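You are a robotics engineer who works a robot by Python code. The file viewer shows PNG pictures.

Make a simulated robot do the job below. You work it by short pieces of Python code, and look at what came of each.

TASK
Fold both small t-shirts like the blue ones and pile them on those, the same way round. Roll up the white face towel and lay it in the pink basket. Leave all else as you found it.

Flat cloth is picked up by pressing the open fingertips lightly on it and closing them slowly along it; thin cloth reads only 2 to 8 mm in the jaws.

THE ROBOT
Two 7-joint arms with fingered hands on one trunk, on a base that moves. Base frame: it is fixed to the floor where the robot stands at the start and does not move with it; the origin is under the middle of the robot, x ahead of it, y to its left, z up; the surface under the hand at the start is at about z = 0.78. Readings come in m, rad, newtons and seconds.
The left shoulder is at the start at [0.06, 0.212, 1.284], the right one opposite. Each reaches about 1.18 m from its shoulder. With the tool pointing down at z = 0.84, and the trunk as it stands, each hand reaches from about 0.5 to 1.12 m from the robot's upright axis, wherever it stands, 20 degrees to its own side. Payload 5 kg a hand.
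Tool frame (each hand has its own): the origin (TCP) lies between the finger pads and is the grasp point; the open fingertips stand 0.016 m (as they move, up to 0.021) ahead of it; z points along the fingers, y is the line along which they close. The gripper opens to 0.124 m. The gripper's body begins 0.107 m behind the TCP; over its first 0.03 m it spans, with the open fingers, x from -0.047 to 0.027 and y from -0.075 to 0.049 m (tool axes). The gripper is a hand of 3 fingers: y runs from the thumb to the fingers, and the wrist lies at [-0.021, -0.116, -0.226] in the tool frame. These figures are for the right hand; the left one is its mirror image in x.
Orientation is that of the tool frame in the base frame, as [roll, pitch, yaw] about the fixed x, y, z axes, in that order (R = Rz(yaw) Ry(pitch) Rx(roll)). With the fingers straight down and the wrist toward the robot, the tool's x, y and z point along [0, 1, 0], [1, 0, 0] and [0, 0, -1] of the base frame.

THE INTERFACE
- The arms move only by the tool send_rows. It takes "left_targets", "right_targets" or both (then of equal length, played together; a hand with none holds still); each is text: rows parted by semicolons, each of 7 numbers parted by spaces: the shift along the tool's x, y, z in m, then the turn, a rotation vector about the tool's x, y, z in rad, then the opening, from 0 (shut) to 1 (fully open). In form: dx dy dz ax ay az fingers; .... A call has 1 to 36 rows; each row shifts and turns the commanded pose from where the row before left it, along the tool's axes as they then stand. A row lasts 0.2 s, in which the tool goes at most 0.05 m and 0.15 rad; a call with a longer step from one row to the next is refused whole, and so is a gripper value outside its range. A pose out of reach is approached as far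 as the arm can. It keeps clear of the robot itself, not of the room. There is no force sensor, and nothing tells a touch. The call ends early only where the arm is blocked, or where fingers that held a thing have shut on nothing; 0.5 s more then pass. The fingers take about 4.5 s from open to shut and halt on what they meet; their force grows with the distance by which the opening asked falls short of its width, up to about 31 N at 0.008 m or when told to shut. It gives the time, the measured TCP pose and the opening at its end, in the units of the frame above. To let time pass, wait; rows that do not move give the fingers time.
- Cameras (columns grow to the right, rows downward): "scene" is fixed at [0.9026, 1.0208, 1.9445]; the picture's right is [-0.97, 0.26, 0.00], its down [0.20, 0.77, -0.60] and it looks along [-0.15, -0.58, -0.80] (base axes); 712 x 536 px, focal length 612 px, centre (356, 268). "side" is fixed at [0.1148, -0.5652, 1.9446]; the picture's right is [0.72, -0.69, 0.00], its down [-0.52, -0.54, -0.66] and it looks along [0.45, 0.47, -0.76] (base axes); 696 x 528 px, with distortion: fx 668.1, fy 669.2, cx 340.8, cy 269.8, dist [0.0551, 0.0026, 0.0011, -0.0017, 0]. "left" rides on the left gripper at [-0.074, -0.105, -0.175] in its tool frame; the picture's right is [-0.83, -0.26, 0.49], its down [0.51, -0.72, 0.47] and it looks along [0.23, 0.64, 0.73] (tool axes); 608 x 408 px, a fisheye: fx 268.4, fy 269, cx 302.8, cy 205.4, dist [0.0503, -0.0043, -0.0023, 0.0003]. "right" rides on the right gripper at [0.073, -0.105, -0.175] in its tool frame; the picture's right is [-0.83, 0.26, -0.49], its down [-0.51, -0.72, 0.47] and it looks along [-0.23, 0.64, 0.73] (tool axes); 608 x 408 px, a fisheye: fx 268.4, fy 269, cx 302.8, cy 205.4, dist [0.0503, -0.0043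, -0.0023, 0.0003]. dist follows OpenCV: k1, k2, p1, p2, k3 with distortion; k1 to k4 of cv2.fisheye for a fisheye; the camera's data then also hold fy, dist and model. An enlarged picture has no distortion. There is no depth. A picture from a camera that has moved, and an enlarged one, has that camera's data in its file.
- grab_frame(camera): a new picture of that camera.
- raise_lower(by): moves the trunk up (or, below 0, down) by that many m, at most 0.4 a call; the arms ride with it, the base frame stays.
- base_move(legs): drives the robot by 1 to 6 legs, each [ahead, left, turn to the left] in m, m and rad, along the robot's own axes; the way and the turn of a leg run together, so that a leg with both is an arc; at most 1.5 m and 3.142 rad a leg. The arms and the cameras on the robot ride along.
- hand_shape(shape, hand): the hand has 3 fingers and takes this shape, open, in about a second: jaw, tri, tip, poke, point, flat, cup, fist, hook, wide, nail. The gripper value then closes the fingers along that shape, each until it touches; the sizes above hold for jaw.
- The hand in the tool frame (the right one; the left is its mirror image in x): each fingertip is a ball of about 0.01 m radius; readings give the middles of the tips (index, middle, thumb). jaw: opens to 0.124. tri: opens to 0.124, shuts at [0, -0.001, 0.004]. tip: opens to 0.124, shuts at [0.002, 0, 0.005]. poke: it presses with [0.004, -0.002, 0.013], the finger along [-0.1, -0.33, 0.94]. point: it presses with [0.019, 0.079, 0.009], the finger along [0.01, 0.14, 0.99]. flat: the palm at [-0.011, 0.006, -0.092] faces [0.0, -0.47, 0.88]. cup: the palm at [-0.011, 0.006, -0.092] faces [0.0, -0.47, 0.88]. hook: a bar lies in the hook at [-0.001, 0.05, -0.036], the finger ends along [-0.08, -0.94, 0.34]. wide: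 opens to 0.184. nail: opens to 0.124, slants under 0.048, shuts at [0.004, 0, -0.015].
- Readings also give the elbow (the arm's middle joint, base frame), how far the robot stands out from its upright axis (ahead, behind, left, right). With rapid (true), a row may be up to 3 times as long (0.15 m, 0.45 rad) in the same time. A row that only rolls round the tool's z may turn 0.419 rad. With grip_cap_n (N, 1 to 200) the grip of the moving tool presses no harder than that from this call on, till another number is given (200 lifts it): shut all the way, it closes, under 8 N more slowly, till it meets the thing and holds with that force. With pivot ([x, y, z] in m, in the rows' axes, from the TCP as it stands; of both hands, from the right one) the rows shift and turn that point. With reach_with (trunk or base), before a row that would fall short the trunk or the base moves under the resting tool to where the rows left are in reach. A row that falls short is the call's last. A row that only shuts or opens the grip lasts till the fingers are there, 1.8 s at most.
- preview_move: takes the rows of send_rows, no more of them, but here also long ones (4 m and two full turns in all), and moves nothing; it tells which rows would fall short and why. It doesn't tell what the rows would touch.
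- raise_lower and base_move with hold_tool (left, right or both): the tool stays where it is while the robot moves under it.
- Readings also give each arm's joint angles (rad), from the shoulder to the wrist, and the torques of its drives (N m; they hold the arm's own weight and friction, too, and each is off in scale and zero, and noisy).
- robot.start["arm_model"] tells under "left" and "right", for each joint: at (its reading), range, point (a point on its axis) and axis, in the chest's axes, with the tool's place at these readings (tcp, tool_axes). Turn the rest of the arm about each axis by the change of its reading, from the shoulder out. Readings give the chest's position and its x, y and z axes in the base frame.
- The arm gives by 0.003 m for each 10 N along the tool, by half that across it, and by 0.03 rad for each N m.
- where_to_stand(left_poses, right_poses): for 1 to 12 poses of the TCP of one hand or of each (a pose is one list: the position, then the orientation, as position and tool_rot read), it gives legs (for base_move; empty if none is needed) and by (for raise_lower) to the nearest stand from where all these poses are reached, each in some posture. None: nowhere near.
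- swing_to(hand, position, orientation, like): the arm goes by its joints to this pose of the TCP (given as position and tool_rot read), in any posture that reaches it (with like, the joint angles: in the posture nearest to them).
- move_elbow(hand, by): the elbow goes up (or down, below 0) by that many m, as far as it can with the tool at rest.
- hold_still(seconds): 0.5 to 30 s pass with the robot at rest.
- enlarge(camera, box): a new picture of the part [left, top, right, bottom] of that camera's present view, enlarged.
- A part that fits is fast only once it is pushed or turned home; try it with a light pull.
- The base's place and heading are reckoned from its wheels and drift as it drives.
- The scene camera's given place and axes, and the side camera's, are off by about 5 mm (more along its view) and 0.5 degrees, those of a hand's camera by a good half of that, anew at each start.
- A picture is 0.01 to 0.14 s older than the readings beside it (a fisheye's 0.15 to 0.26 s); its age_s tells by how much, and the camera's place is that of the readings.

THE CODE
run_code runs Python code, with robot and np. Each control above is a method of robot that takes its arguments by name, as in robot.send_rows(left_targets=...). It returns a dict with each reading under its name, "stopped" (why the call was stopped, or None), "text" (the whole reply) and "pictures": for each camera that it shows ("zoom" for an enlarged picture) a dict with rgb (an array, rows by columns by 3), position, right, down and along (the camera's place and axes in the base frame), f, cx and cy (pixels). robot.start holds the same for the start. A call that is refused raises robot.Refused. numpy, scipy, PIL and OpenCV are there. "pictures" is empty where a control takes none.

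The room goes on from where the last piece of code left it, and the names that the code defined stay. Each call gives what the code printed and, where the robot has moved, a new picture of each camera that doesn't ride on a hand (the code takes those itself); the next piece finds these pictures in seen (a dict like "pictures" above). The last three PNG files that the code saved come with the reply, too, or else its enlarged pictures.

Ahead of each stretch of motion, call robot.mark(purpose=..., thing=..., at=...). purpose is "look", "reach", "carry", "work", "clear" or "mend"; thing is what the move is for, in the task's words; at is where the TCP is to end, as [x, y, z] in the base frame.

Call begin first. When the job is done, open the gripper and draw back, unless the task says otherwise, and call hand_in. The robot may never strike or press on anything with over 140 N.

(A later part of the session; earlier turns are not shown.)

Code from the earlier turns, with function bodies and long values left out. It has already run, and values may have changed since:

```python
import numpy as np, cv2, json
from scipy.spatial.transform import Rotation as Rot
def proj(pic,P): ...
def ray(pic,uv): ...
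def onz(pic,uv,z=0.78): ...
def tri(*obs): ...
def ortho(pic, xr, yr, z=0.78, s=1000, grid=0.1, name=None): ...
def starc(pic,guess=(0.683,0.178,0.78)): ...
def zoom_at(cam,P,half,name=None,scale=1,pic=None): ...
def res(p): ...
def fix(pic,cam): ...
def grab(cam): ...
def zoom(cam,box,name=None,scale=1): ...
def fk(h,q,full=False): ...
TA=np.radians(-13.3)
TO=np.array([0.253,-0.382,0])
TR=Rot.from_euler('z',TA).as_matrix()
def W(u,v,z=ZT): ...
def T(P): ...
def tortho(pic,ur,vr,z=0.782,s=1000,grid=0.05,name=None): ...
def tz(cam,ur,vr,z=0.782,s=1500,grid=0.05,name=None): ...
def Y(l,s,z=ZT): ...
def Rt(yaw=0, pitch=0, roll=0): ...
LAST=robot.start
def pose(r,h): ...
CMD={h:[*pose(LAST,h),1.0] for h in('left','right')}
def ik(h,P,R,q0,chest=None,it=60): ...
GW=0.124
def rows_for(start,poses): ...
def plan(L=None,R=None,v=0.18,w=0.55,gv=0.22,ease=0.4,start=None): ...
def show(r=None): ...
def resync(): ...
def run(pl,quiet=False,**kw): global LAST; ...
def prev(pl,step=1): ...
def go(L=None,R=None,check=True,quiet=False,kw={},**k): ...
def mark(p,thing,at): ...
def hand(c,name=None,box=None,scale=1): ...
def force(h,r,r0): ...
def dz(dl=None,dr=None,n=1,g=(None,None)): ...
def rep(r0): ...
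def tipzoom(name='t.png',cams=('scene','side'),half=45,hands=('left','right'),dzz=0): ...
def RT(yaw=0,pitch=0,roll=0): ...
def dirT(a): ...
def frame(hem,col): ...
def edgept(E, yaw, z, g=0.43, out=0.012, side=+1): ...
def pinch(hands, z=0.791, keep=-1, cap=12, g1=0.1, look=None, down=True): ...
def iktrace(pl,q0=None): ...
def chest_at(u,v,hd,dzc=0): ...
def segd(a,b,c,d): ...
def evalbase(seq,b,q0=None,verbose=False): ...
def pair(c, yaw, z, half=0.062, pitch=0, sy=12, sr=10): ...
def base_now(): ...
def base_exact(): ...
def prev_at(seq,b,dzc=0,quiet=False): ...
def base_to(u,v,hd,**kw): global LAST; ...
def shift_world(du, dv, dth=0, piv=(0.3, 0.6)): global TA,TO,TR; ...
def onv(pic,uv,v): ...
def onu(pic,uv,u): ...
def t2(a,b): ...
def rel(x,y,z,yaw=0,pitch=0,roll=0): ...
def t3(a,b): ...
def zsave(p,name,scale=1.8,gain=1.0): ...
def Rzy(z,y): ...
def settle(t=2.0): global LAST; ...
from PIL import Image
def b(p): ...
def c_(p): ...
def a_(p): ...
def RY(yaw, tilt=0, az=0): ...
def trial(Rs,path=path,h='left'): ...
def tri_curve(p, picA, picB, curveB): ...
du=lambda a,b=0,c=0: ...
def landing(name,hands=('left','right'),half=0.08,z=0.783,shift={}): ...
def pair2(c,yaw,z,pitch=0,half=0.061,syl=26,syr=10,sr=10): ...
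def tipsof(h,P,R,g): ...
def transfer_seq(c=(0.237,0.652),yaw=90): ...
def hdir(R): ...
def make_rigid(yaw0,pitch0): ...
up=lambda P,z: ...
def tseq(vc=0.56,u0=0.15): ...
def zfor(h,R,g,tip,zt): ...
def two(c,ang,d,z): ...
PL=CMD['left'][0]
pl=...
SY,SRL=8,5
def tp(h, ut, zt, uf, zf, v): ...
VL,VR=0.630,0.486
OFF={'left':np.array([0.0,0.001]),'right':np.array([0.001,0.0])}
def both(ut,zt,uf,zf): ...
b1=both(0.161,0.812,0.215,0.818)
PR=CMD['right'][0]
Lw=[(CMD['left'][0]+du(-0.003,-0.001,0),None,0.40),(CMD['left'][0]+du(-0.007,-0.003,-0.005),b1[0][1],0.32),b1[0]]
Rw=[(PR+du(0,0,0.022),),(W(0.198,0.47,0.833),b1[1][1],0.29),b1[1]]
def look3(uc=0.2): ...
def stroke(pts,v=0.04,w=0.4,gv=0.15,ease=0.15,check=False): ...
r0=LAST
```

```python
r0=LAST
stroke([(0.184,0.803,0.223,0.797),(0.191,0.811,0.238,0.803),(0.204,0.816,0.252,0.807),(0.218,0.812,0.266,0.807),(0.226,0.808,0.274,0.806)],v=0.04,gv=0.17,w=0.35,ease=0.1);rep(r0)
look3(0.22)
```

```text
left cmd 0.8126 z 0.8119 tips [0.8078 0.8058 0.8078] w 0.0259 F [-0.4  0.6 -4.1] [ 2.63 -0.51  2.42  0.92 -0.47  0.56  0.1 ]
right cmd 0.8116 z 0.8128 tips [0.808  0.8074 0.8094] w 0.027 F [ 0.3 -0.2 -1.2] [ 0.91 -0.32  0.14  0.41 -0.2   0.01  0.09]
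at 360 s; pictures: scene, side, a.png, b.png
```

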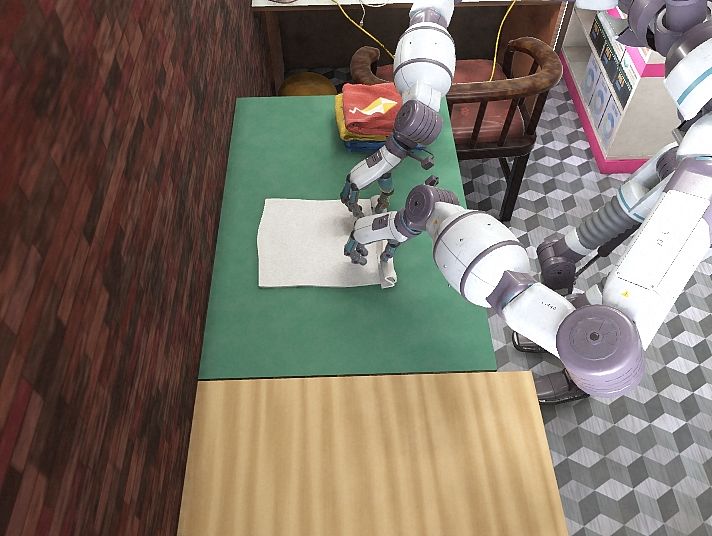

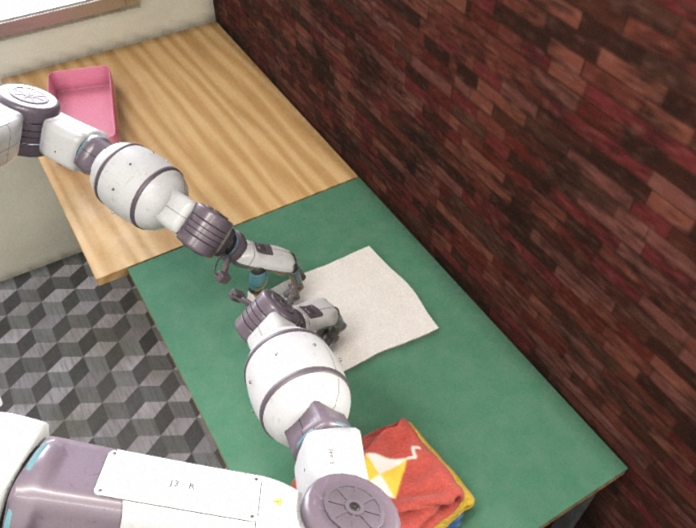

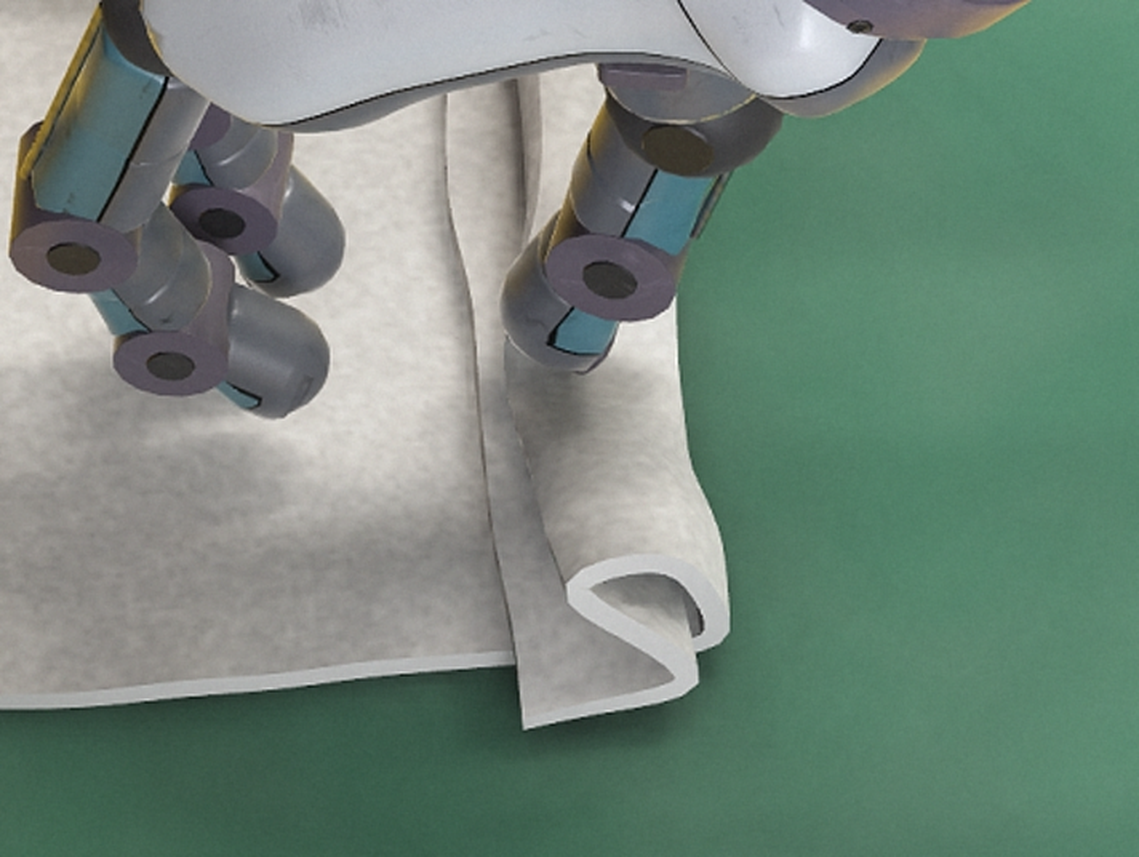

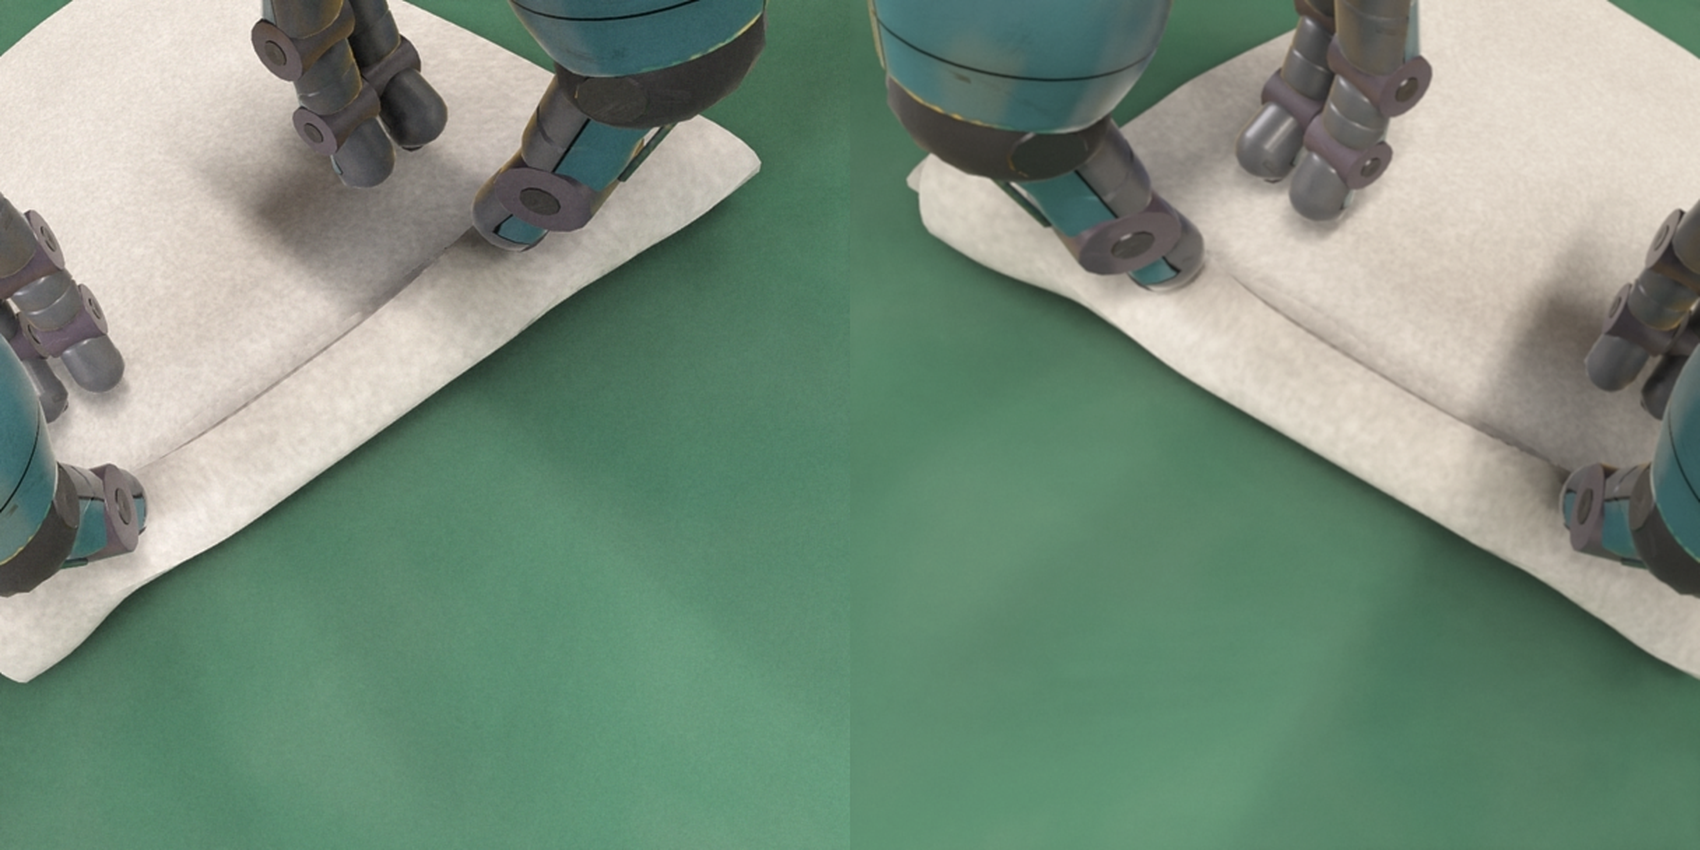

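```python
pa=tz('scene',(0.14,0.32),(0.38,0.76),0.79,3000,0.02,name='a.png')
z=zoom_at('scene',W(0.215,0.70,0.79),16,pic=grab('scene')); zsave(z,'b.png',1.2,1.0)
def endgrid(pic,v,ur,zr,name,s=9000):
    us=np.arange(ur[1],ur[0],-1/s);zs=np.arange(zr[1],zr[0],-1/s)
    U,Z=np.meshgrid(us,zs);Pw=TO+np.stack([U,np.full_like(U,v),Z],-1)@TR.T
    m=proj(pic,Pw).astype(np.float32);im=cv2.remap(pic['rgb'],m[...,0],m[...,1],cv2.INTER_CUBIC)
    for u in np.arange(np.ceil(ur[0]*100)/100,ur[1],0.01):
        x=int((ur[1]-u)*s);cv2.line(im,(x,0),(x,im.shape[0]),(0,160,255),1);cv2.putText(im,'%.2f'%u,(x+2,14),0,0.45,(255,0,0),1)
    for zz in np.arange(np.ceil(zr[0]*100)/100,zr[1],0.01):
        y=int((zr[1]-zz)*s);cv2.line(im,(0,y),(im.shape[1],y),(0,160,255),1);cv2.putText(im,'%.2f'%zz,(2,y-2),0,0.45,(255,0,0),1)
    Image.fromarray(im).save(name)
endgrid(z,0.695,(0.175,0.26),(0.76,0.82),'c.png')
```

```text
at 360 s; pictures: a.png, b.png, c.png
```

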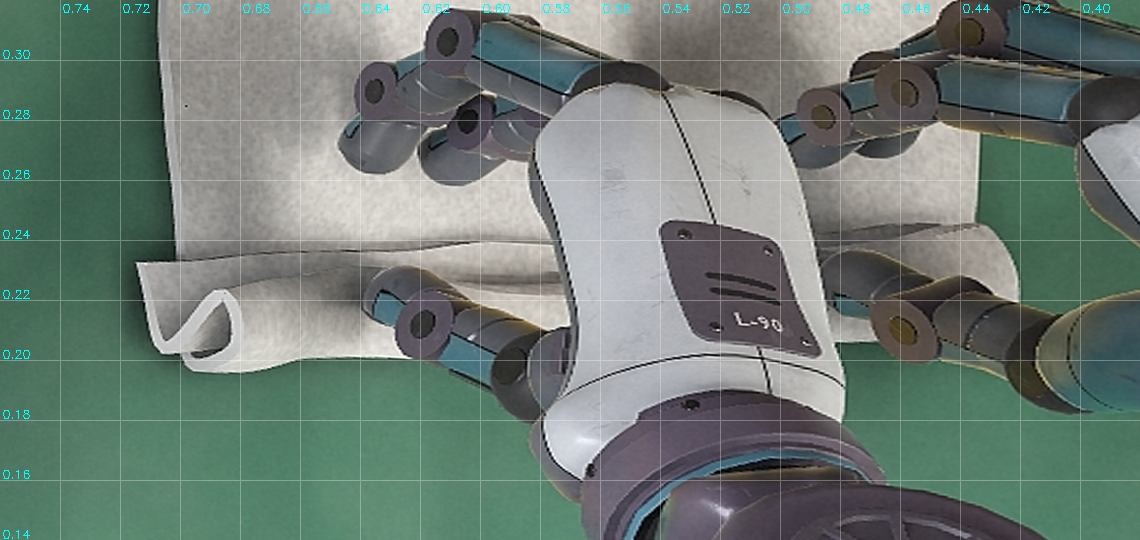

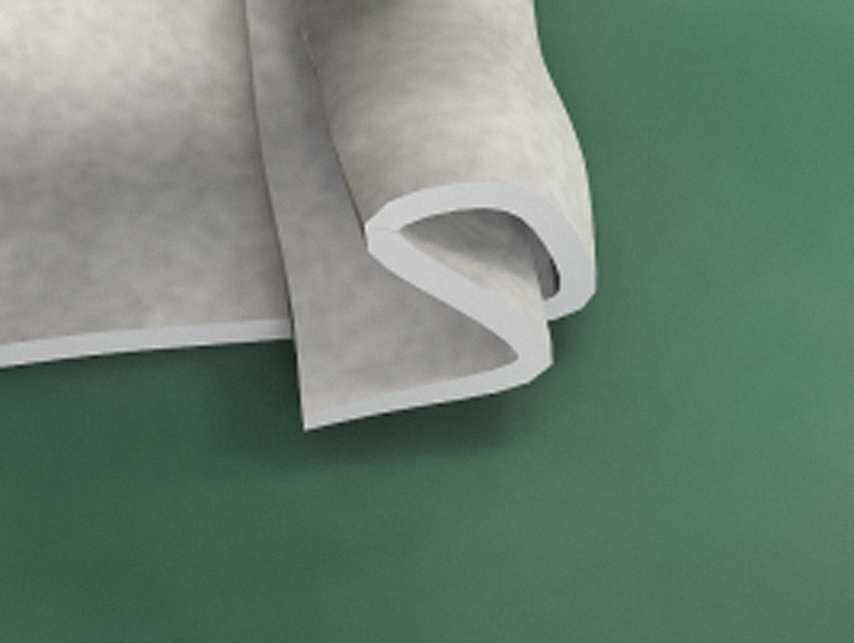

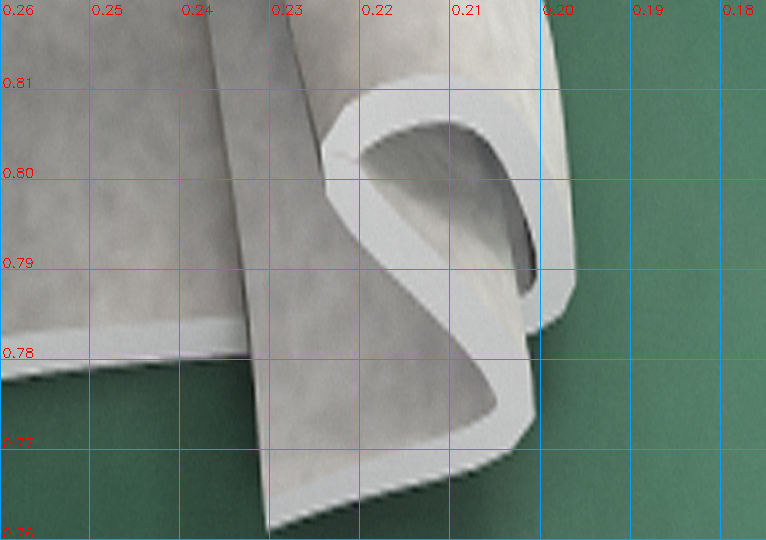

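```python
ZTAB=0.778
def rollpts(uc,R,who,p0=-72,p1=42,dl=0.003,n=7,t=0.0045,pit=(10,14),sp=None):
    out=[];ph=np.radians(np.linspace(p0,p1,n));th=0
    for i,f in enumerate(ph):
        if i: d=(f-ph[i-1])*(R+0.01)/R;uc+=(R-0.002)*d;R+=t*d/2/np.pi;th+=d
        rho=R+0.01-dl;u=uc+rho*np.sin(f);z=ZTAB+R+rho*np.cos(f)
        s_=sp or 1.66*rho+0.002;a=np.radians(pit[0]+(pit[1]-pit[0])*i/(n-1));o=s_*np.array([np.cos(a),np.sin(a)])
        out.append((u-o[0],z-o[1],u,z) if who=='f' else (u,z,u+o[0],z+o[1]))
    return out,uc,R,np.degrees(th)
p1,uc1,R1,th=rollpts(0.2185,0.0148,'f',sp=0.040)
print(np.round(p1,4),uc1,R1,th)
ret=[(0.222,0.822,0.268,0.822),(0.165,0.817,0.206,0.822),(0.151,0.800,0.190,0.806)]
r0=LAST
mark('work','white face towel',W(uc1,VR,0.81))
B=[both(*p) for p in ret+p1]
go([x[0] for x in B],[x[1] for x in B],v=[0.08,0.12,0.07,0.04]+[0.05]*6,w=0.5,gv=0.2,ease=0.2,check=True,quiet=True);rep(r0)
look3(uc1-0.01)
```

```text
[[0.1584 0.7926 0.1978 0.7995]
 [0.1686 0.7992 0.2079 0.8066]
 [0.181  0.8045 0.2202 0.8123]
 [0.1952 0.8079 0.2343 0.8162]
 [0.2104 0.8089 0.2494 0.8177]
 [0.2258 0.8074 0.2648 0.8166]
 [0.2406 0.8034 0.2794 0.8131]] 0.26329151263576184 0.01712956845395165 186.36547631613178
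16 rows; every row is in reach
left cmd 0.8135 z 0.8135 tips [0.8144 0.8135 0.8036] w 0.0178 F [ 4.2 -3.7  0.4] [-4.02  1.83 -0.9   0.61 -0.48 -0.42 -0.03]
right cmd 0.8125 z 0.8130 tips [0.8138 0.8119 0.8035] w 0.017 F [ 4.6  1.5 -0.5] [-2.4   1.15 -1.13  1.19 -0.34 -0.47  0.07]
at 364 s; pictures: scene, side, a.png, b.png
```

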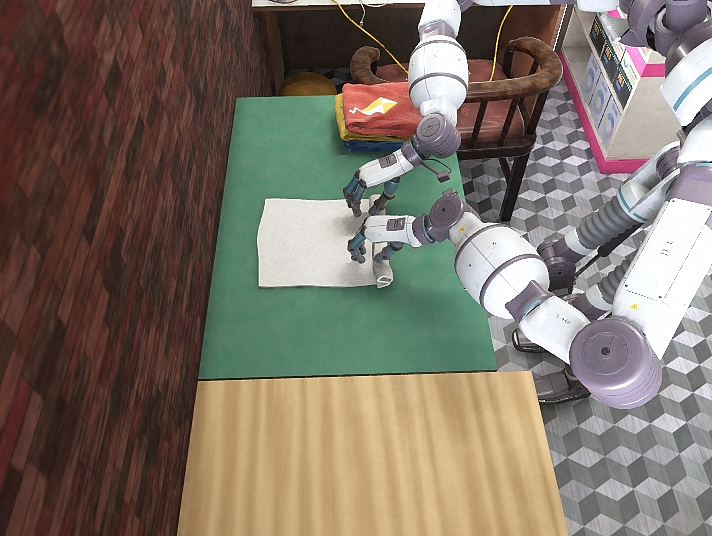

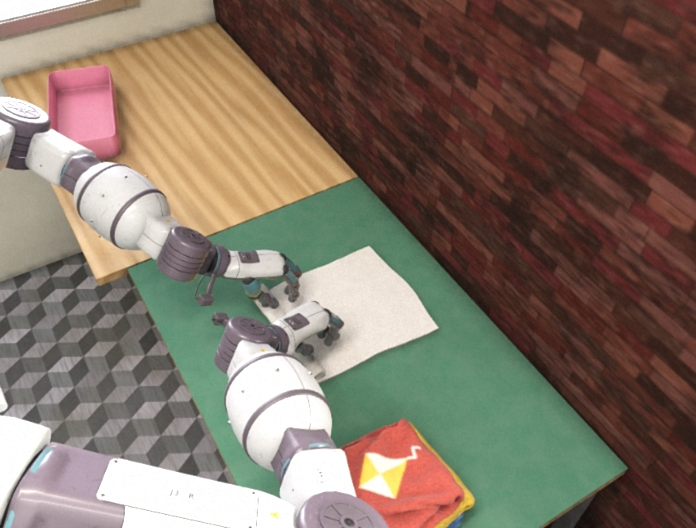

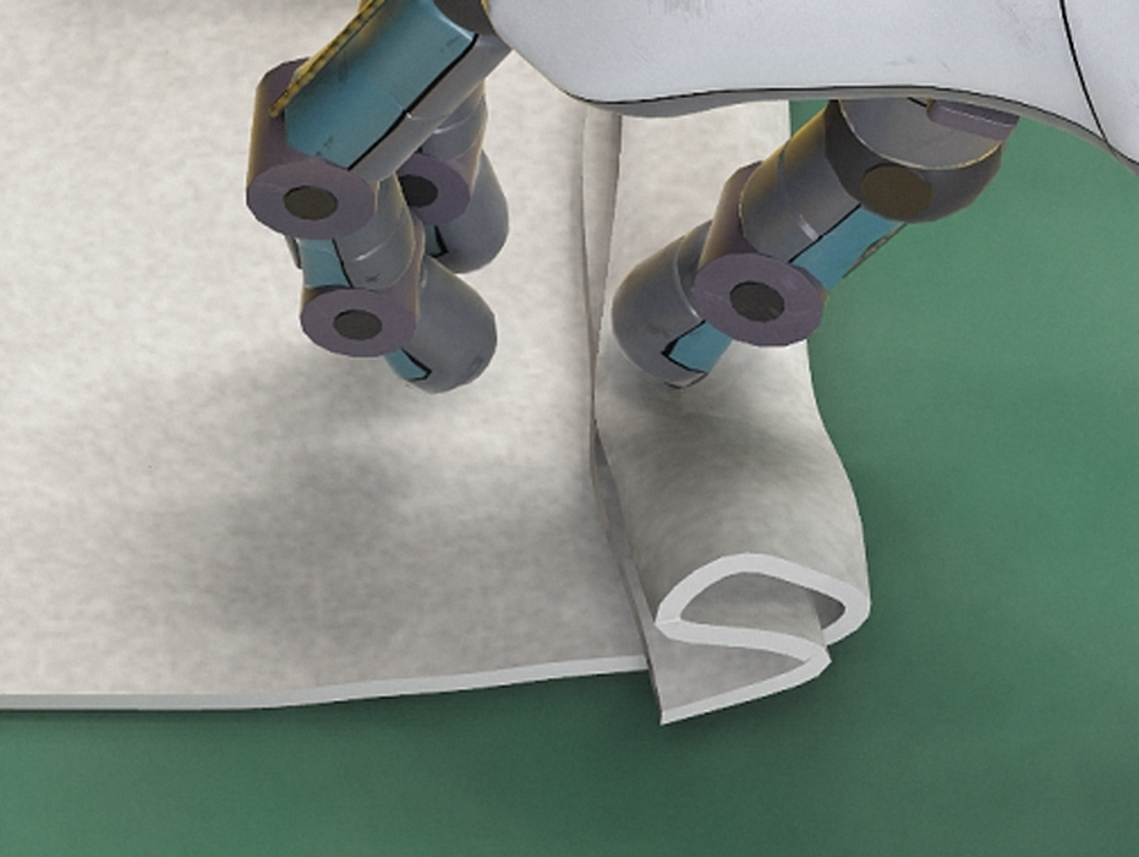

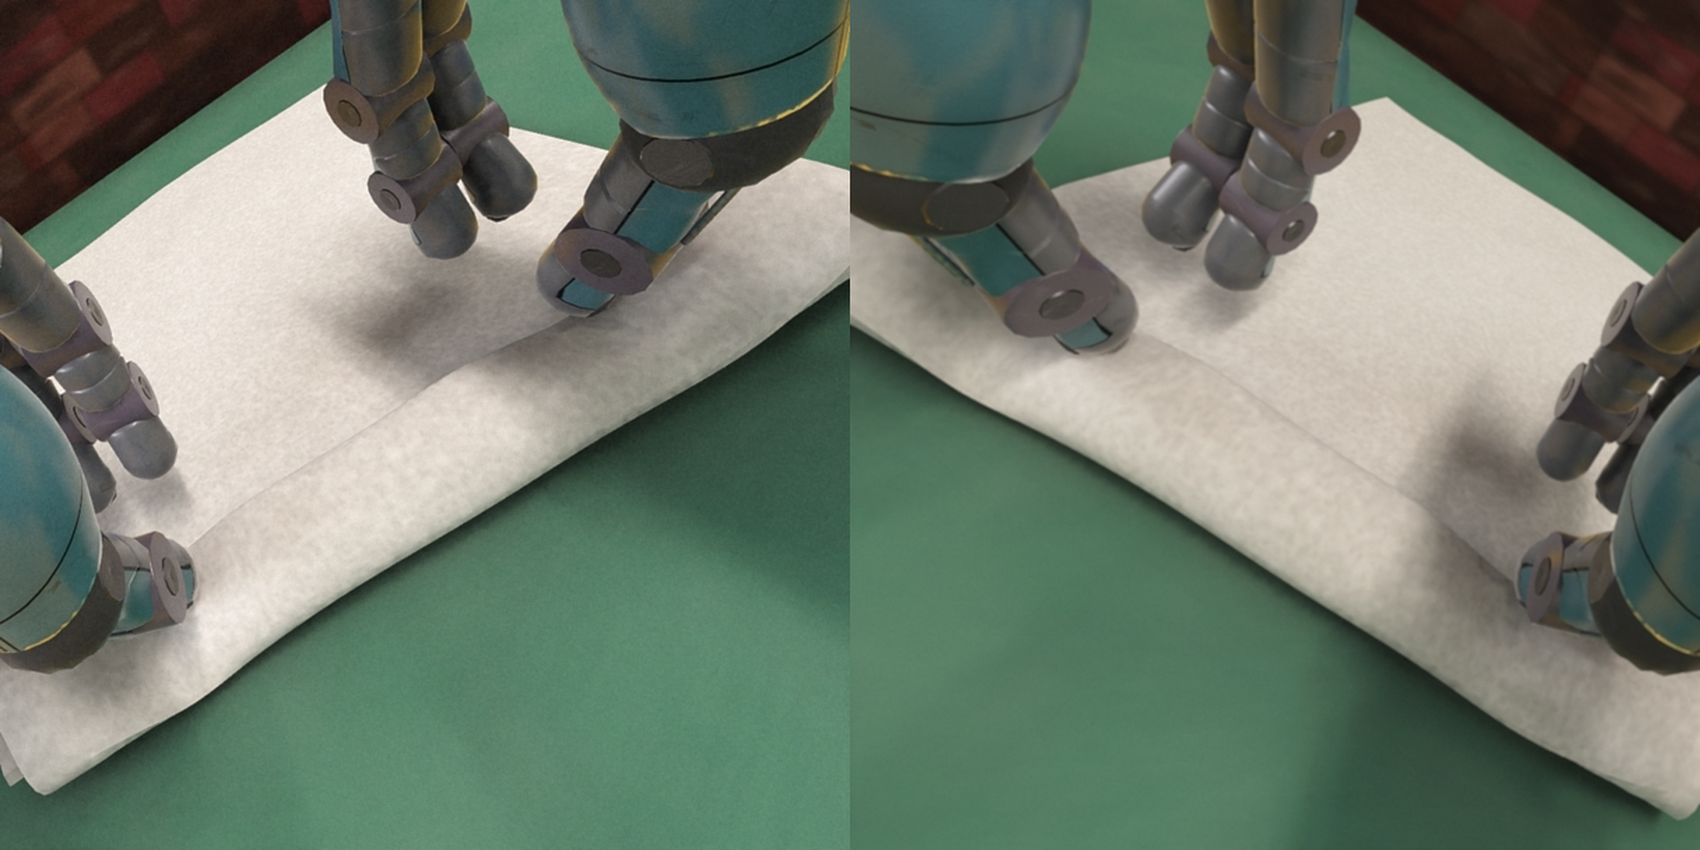

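```python
pa=tz('scene',(0.16,0.34),(0.38,0.76),0.79,3000,0.02,name='c.png')
r0=LAST
mark('work','white face towel',W(0.25,VR,0.80))
pre_=[(0.236,0.813,0.279,0.815),(0.205,0.811,0.268,0.808),(0.199,0.796,0.265,0.797),(0.200,0.7875,0.264,0.7903)]
stroke(pre_,v=0.06,gv=0.22,w=0.45,check=True);rep(r0)
z=zoom_at('scene',W(0.23,0.66,0.80),42,pic=grab('scene')); zsave(z,'d.png',1.3,1.0)
stroke([(0.209,0.7885,0.264,0.7903),(0.213,0.795,0.264,0.7903),(0.221,0.800,0.264,0.7903),(0.230,0.802,0.264,0.7903)],gv=0.16,w=0.3,ease=0.01);rep(r0)
look3(0.245)
```

```text
9 rows; every row is in reach
left cmd 0.7945 z 0.7985 tips [0.7963 0.7944 0.7931] w 0.0427 F [-2.   2.2  8.8] [-3.29 -0.69 -4.03 -2.32  0.79 -0.28 -0.05]
right cmd 0.7935 z 0.7969 tips [0.7955 0.7924 0.7899] w 0.0416 F [-3.  -0.9  6.6] [-1.99 -0.42 -2.34 -2.07  0.75 -0.04 -0.33]
left cmd 0.8018 z 0.8014 tips [0.7956 0.7918 0.8035] w 0.0124 F [-6.   4.8 -0.1] [ 6.09 -3.03  0.35 -2.2   0.9   0.25 -0.08]
right cmd 0.8008 z 0.8017 tips [0.7949 0.7931 0.8023] w 0.013 F [-6.5 -1.6 -1.3] [ 5.54 -2.05  1.49 -2.42  0.81  0.55 -0.02]
at 369 s; pictures: scene, side, d.png, a.png, b.png
```

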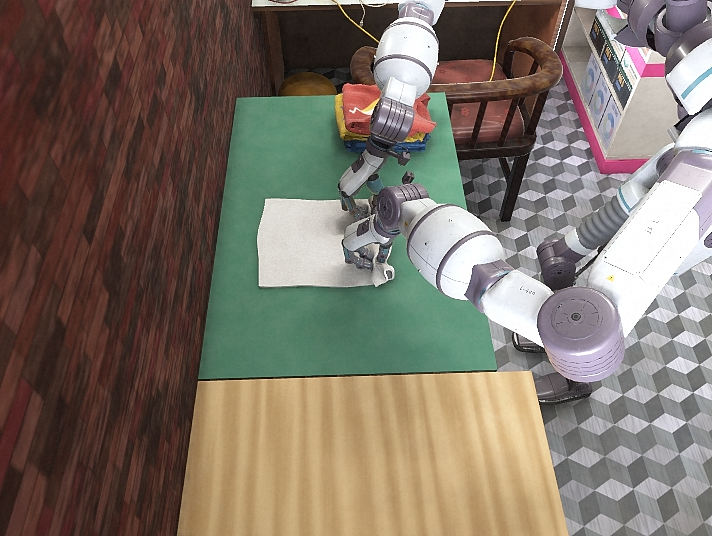

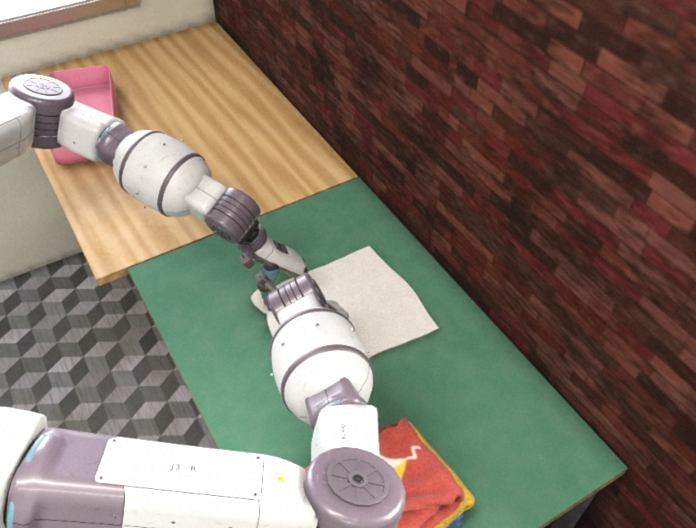

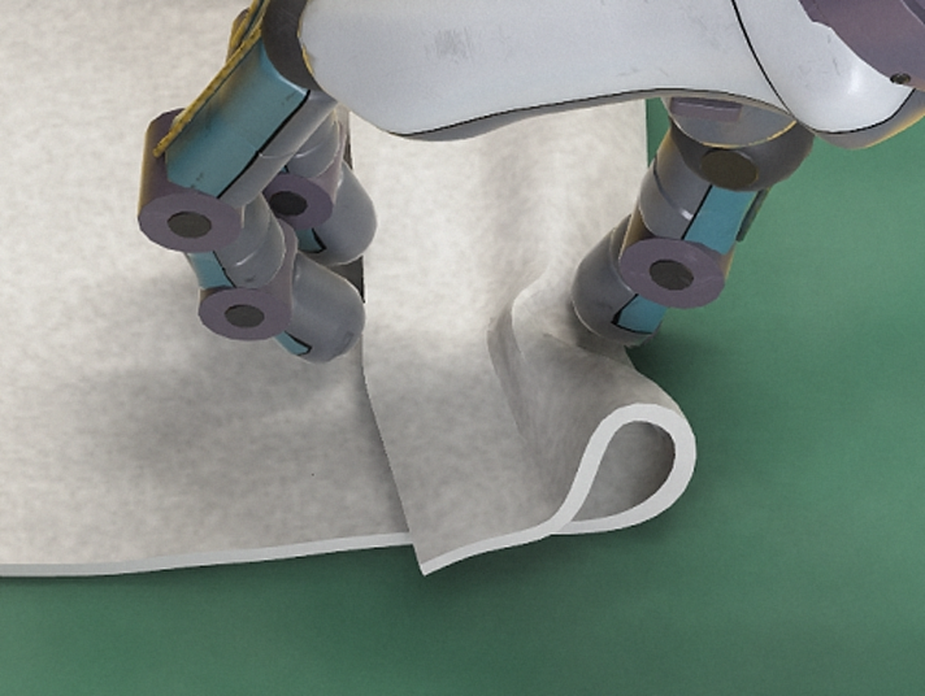

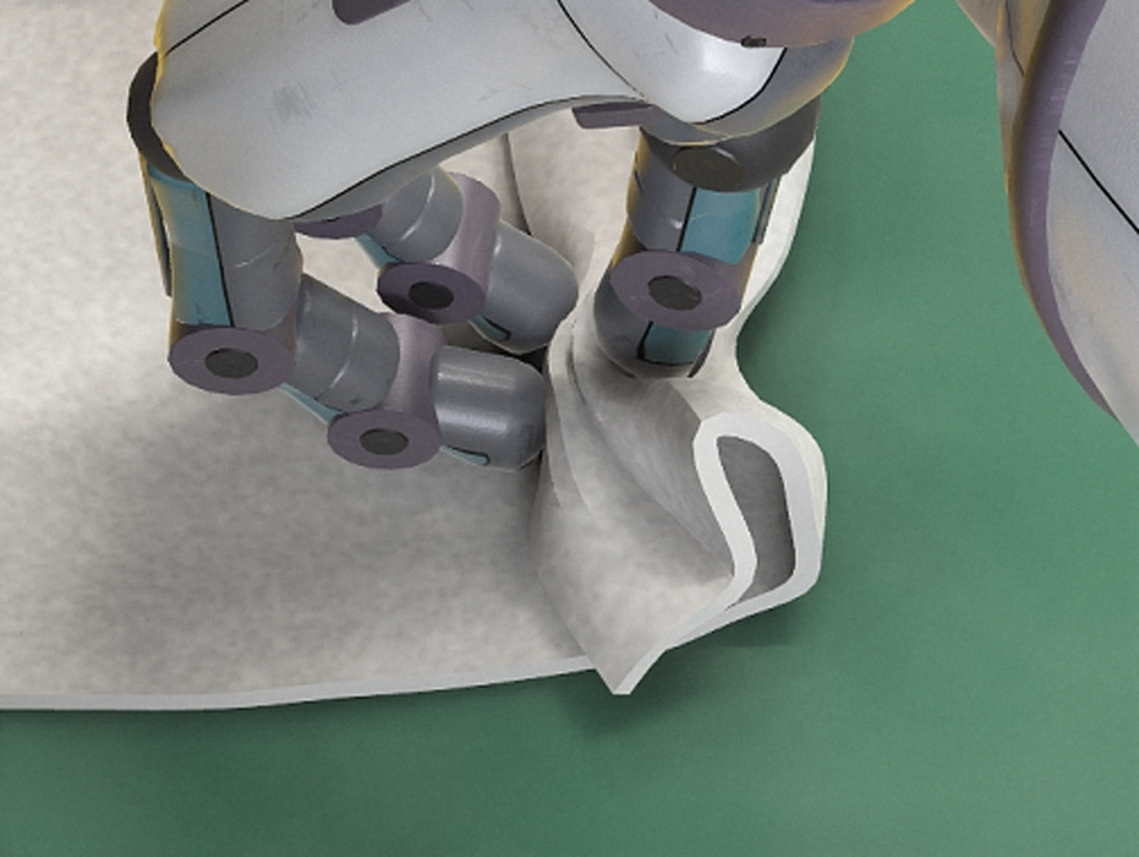

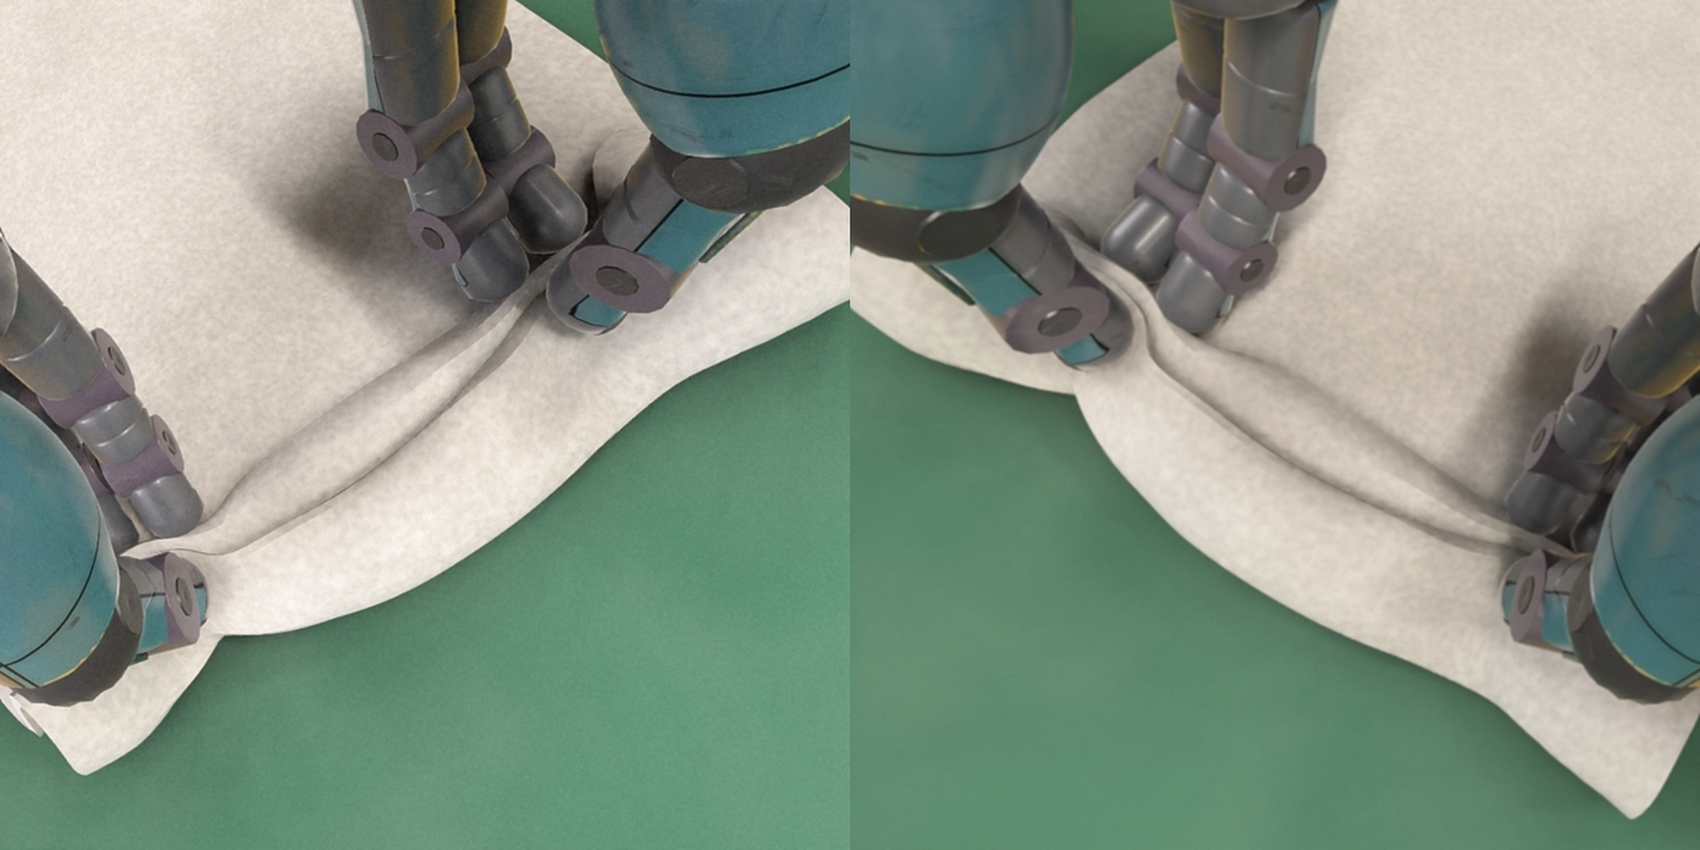

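```python
r0=LAST
mark('mend','white face towel',W(0.21,VR,0.81))
stroke([(0.215,0.803,0.264,0.792),(0.198,0.812,0.262,0.803),(0.180,0.818,0.246,0.808)],v=0.05,gv=0.2,w=0.35,check=True);rep(r0)
pa=tz('scene',(0.14,0.32),(0.38,0.76),0.79,3000,0.02,name='c.png')
look3(0.22)
```

```text
9 rows; every row is in reach
left cmd 0.8187 z 0.8176 tips [0.8098 0.8072 0.8184] w 0.044 F [ 3.  -0.9 -0.1] [-2.87  0.27  0.28  1.43 -0.27 -0.04  0.09]
right cmd 0.8177 z 0.8179 tips [0.8102 0.8084 0.8187] w 0.0454 F [ 0.6 -1.1  3.4] [-3.5  -0.1  -0.4   0.32 -0.14  0.11 -0.14]
at 372 s; pictures: scene, side, c.png, a.png, b.png
```

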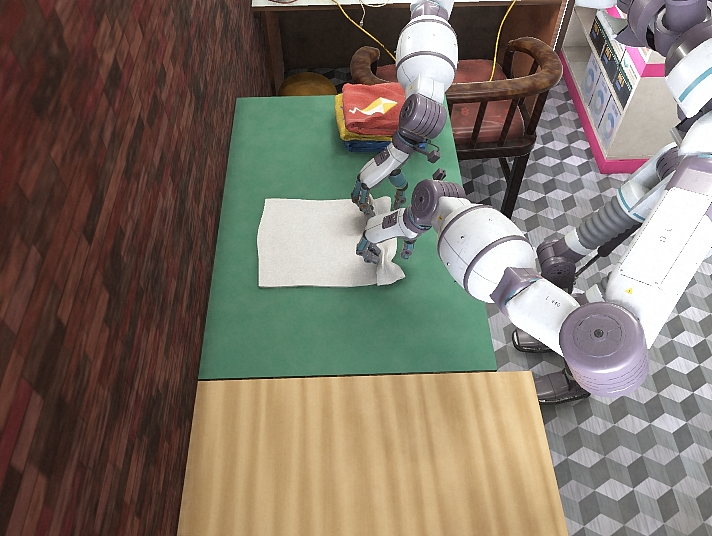

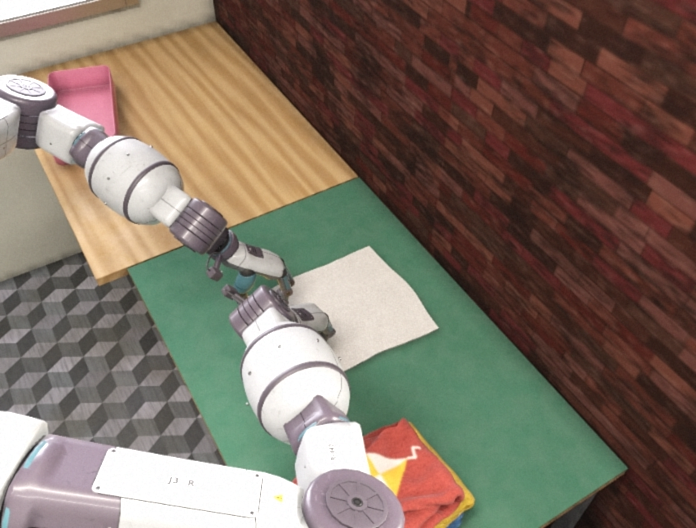

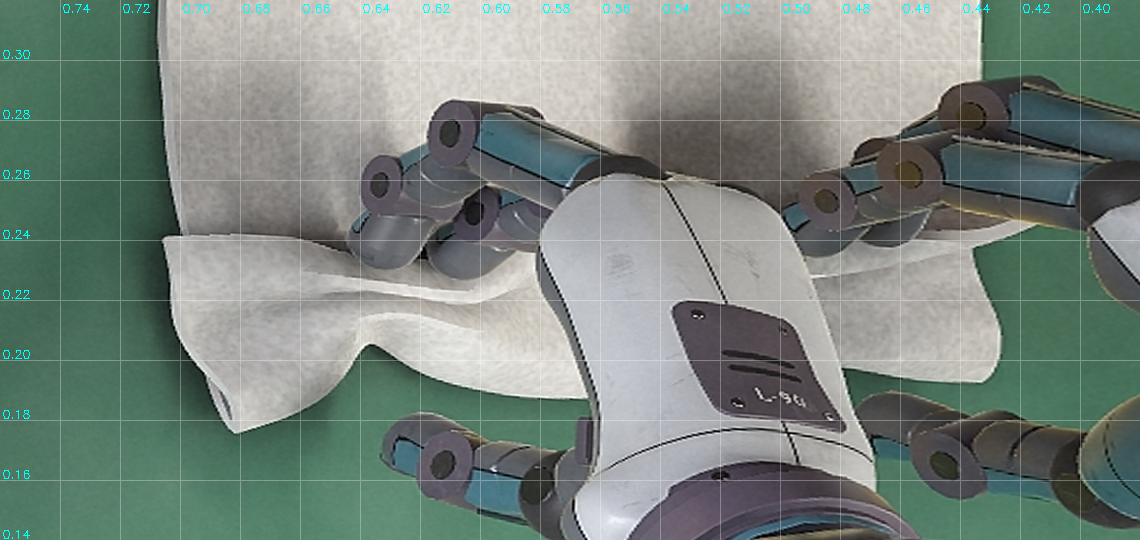

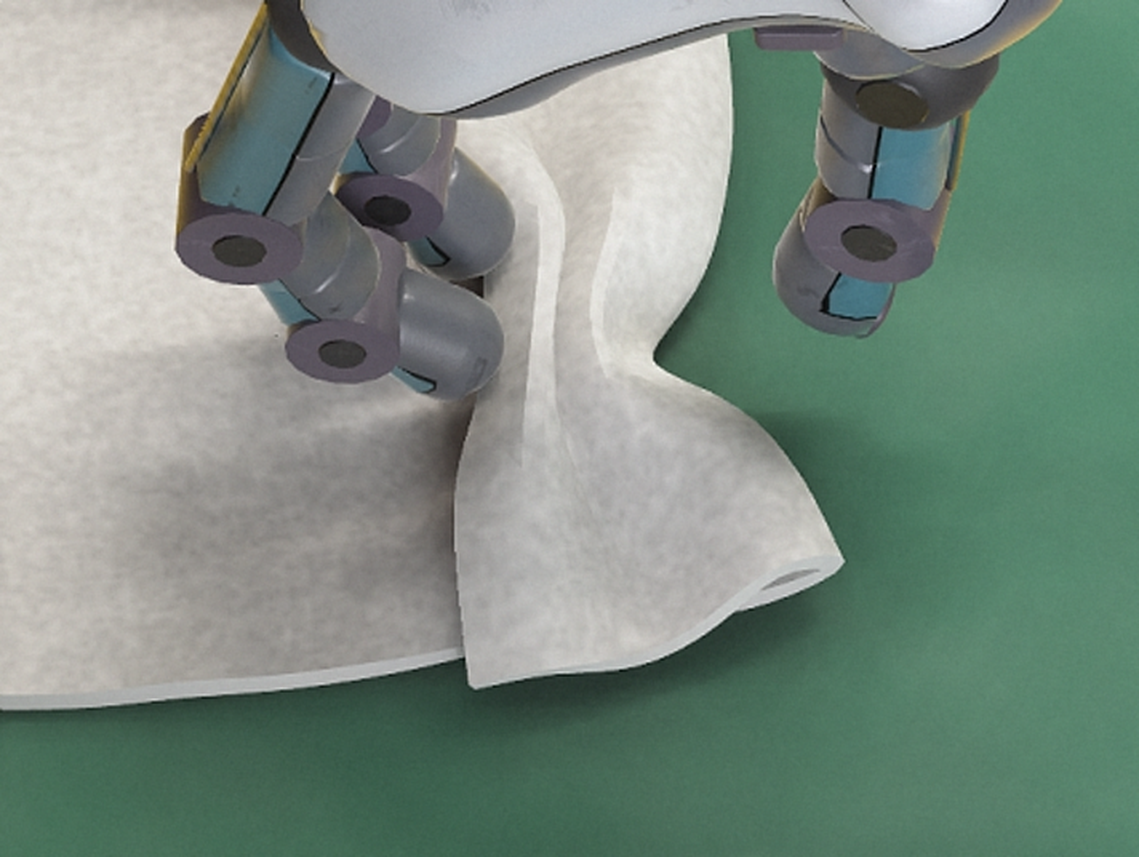

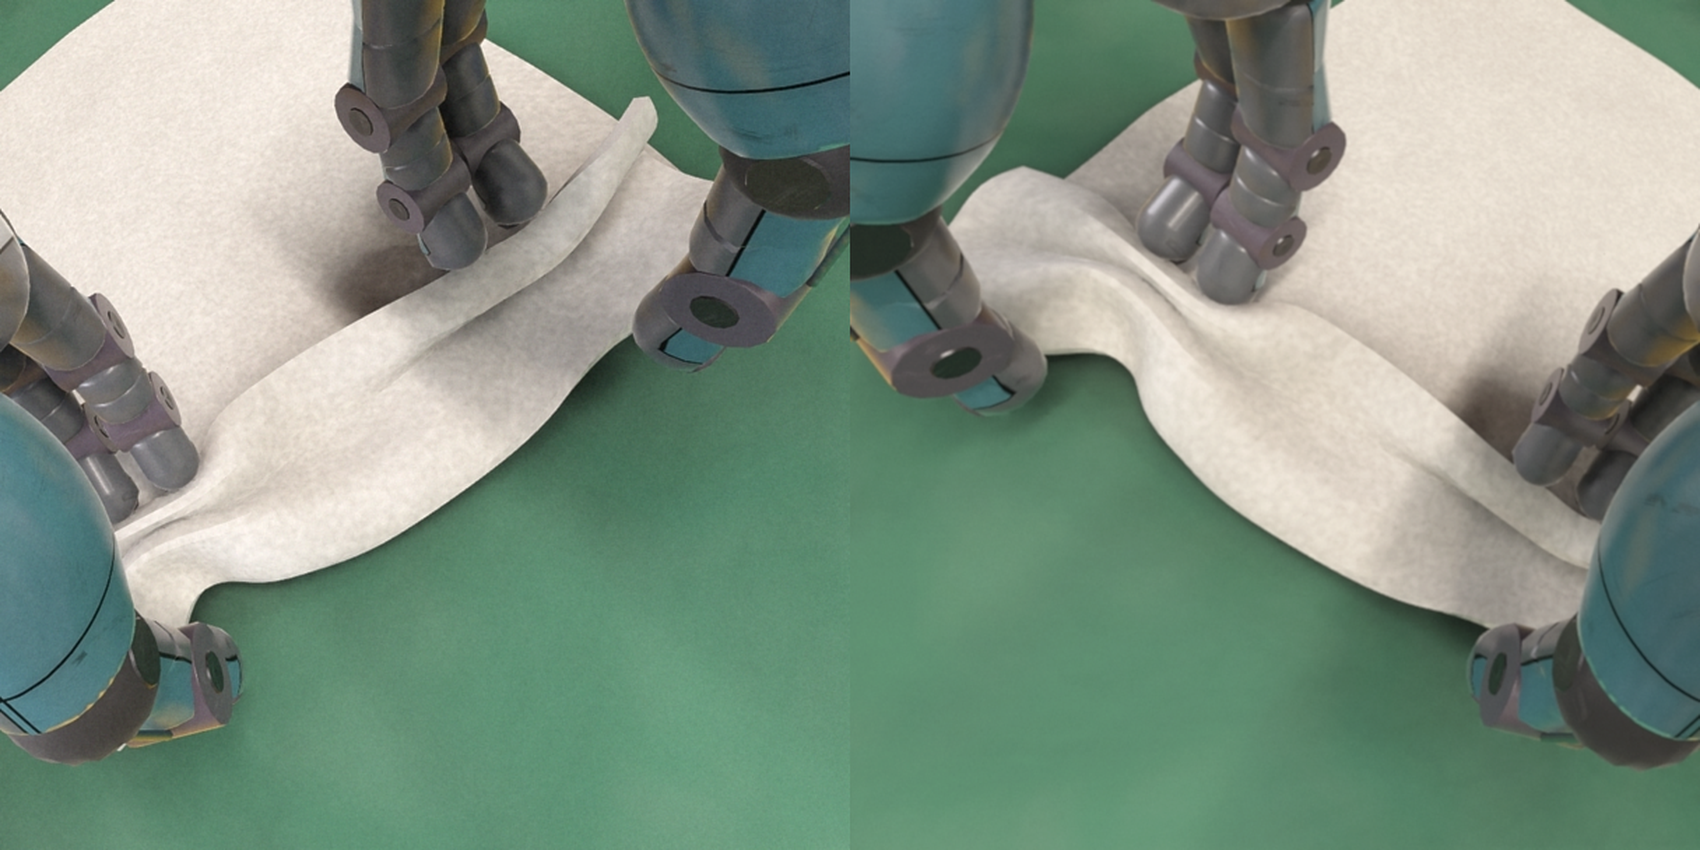

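```python
z=zoom_at('left',W(0.23,0.45,0.80),45,pic=grab('left')); zsave(z,'a.png',1.7,1.25)
z=zoom_at('side',W(0.22,0.43,0.80),32,pic=grab('side')); zsave(z,'b.png',1.5,1.05)
z=zoom_at('scene',W(0.22,0.47,0.80),34,pic=grab('scene')); zsave(z,'c.png',1.5,1.0)
```

```text
at 372 s; pictures: a.png, b.png, c.png
```

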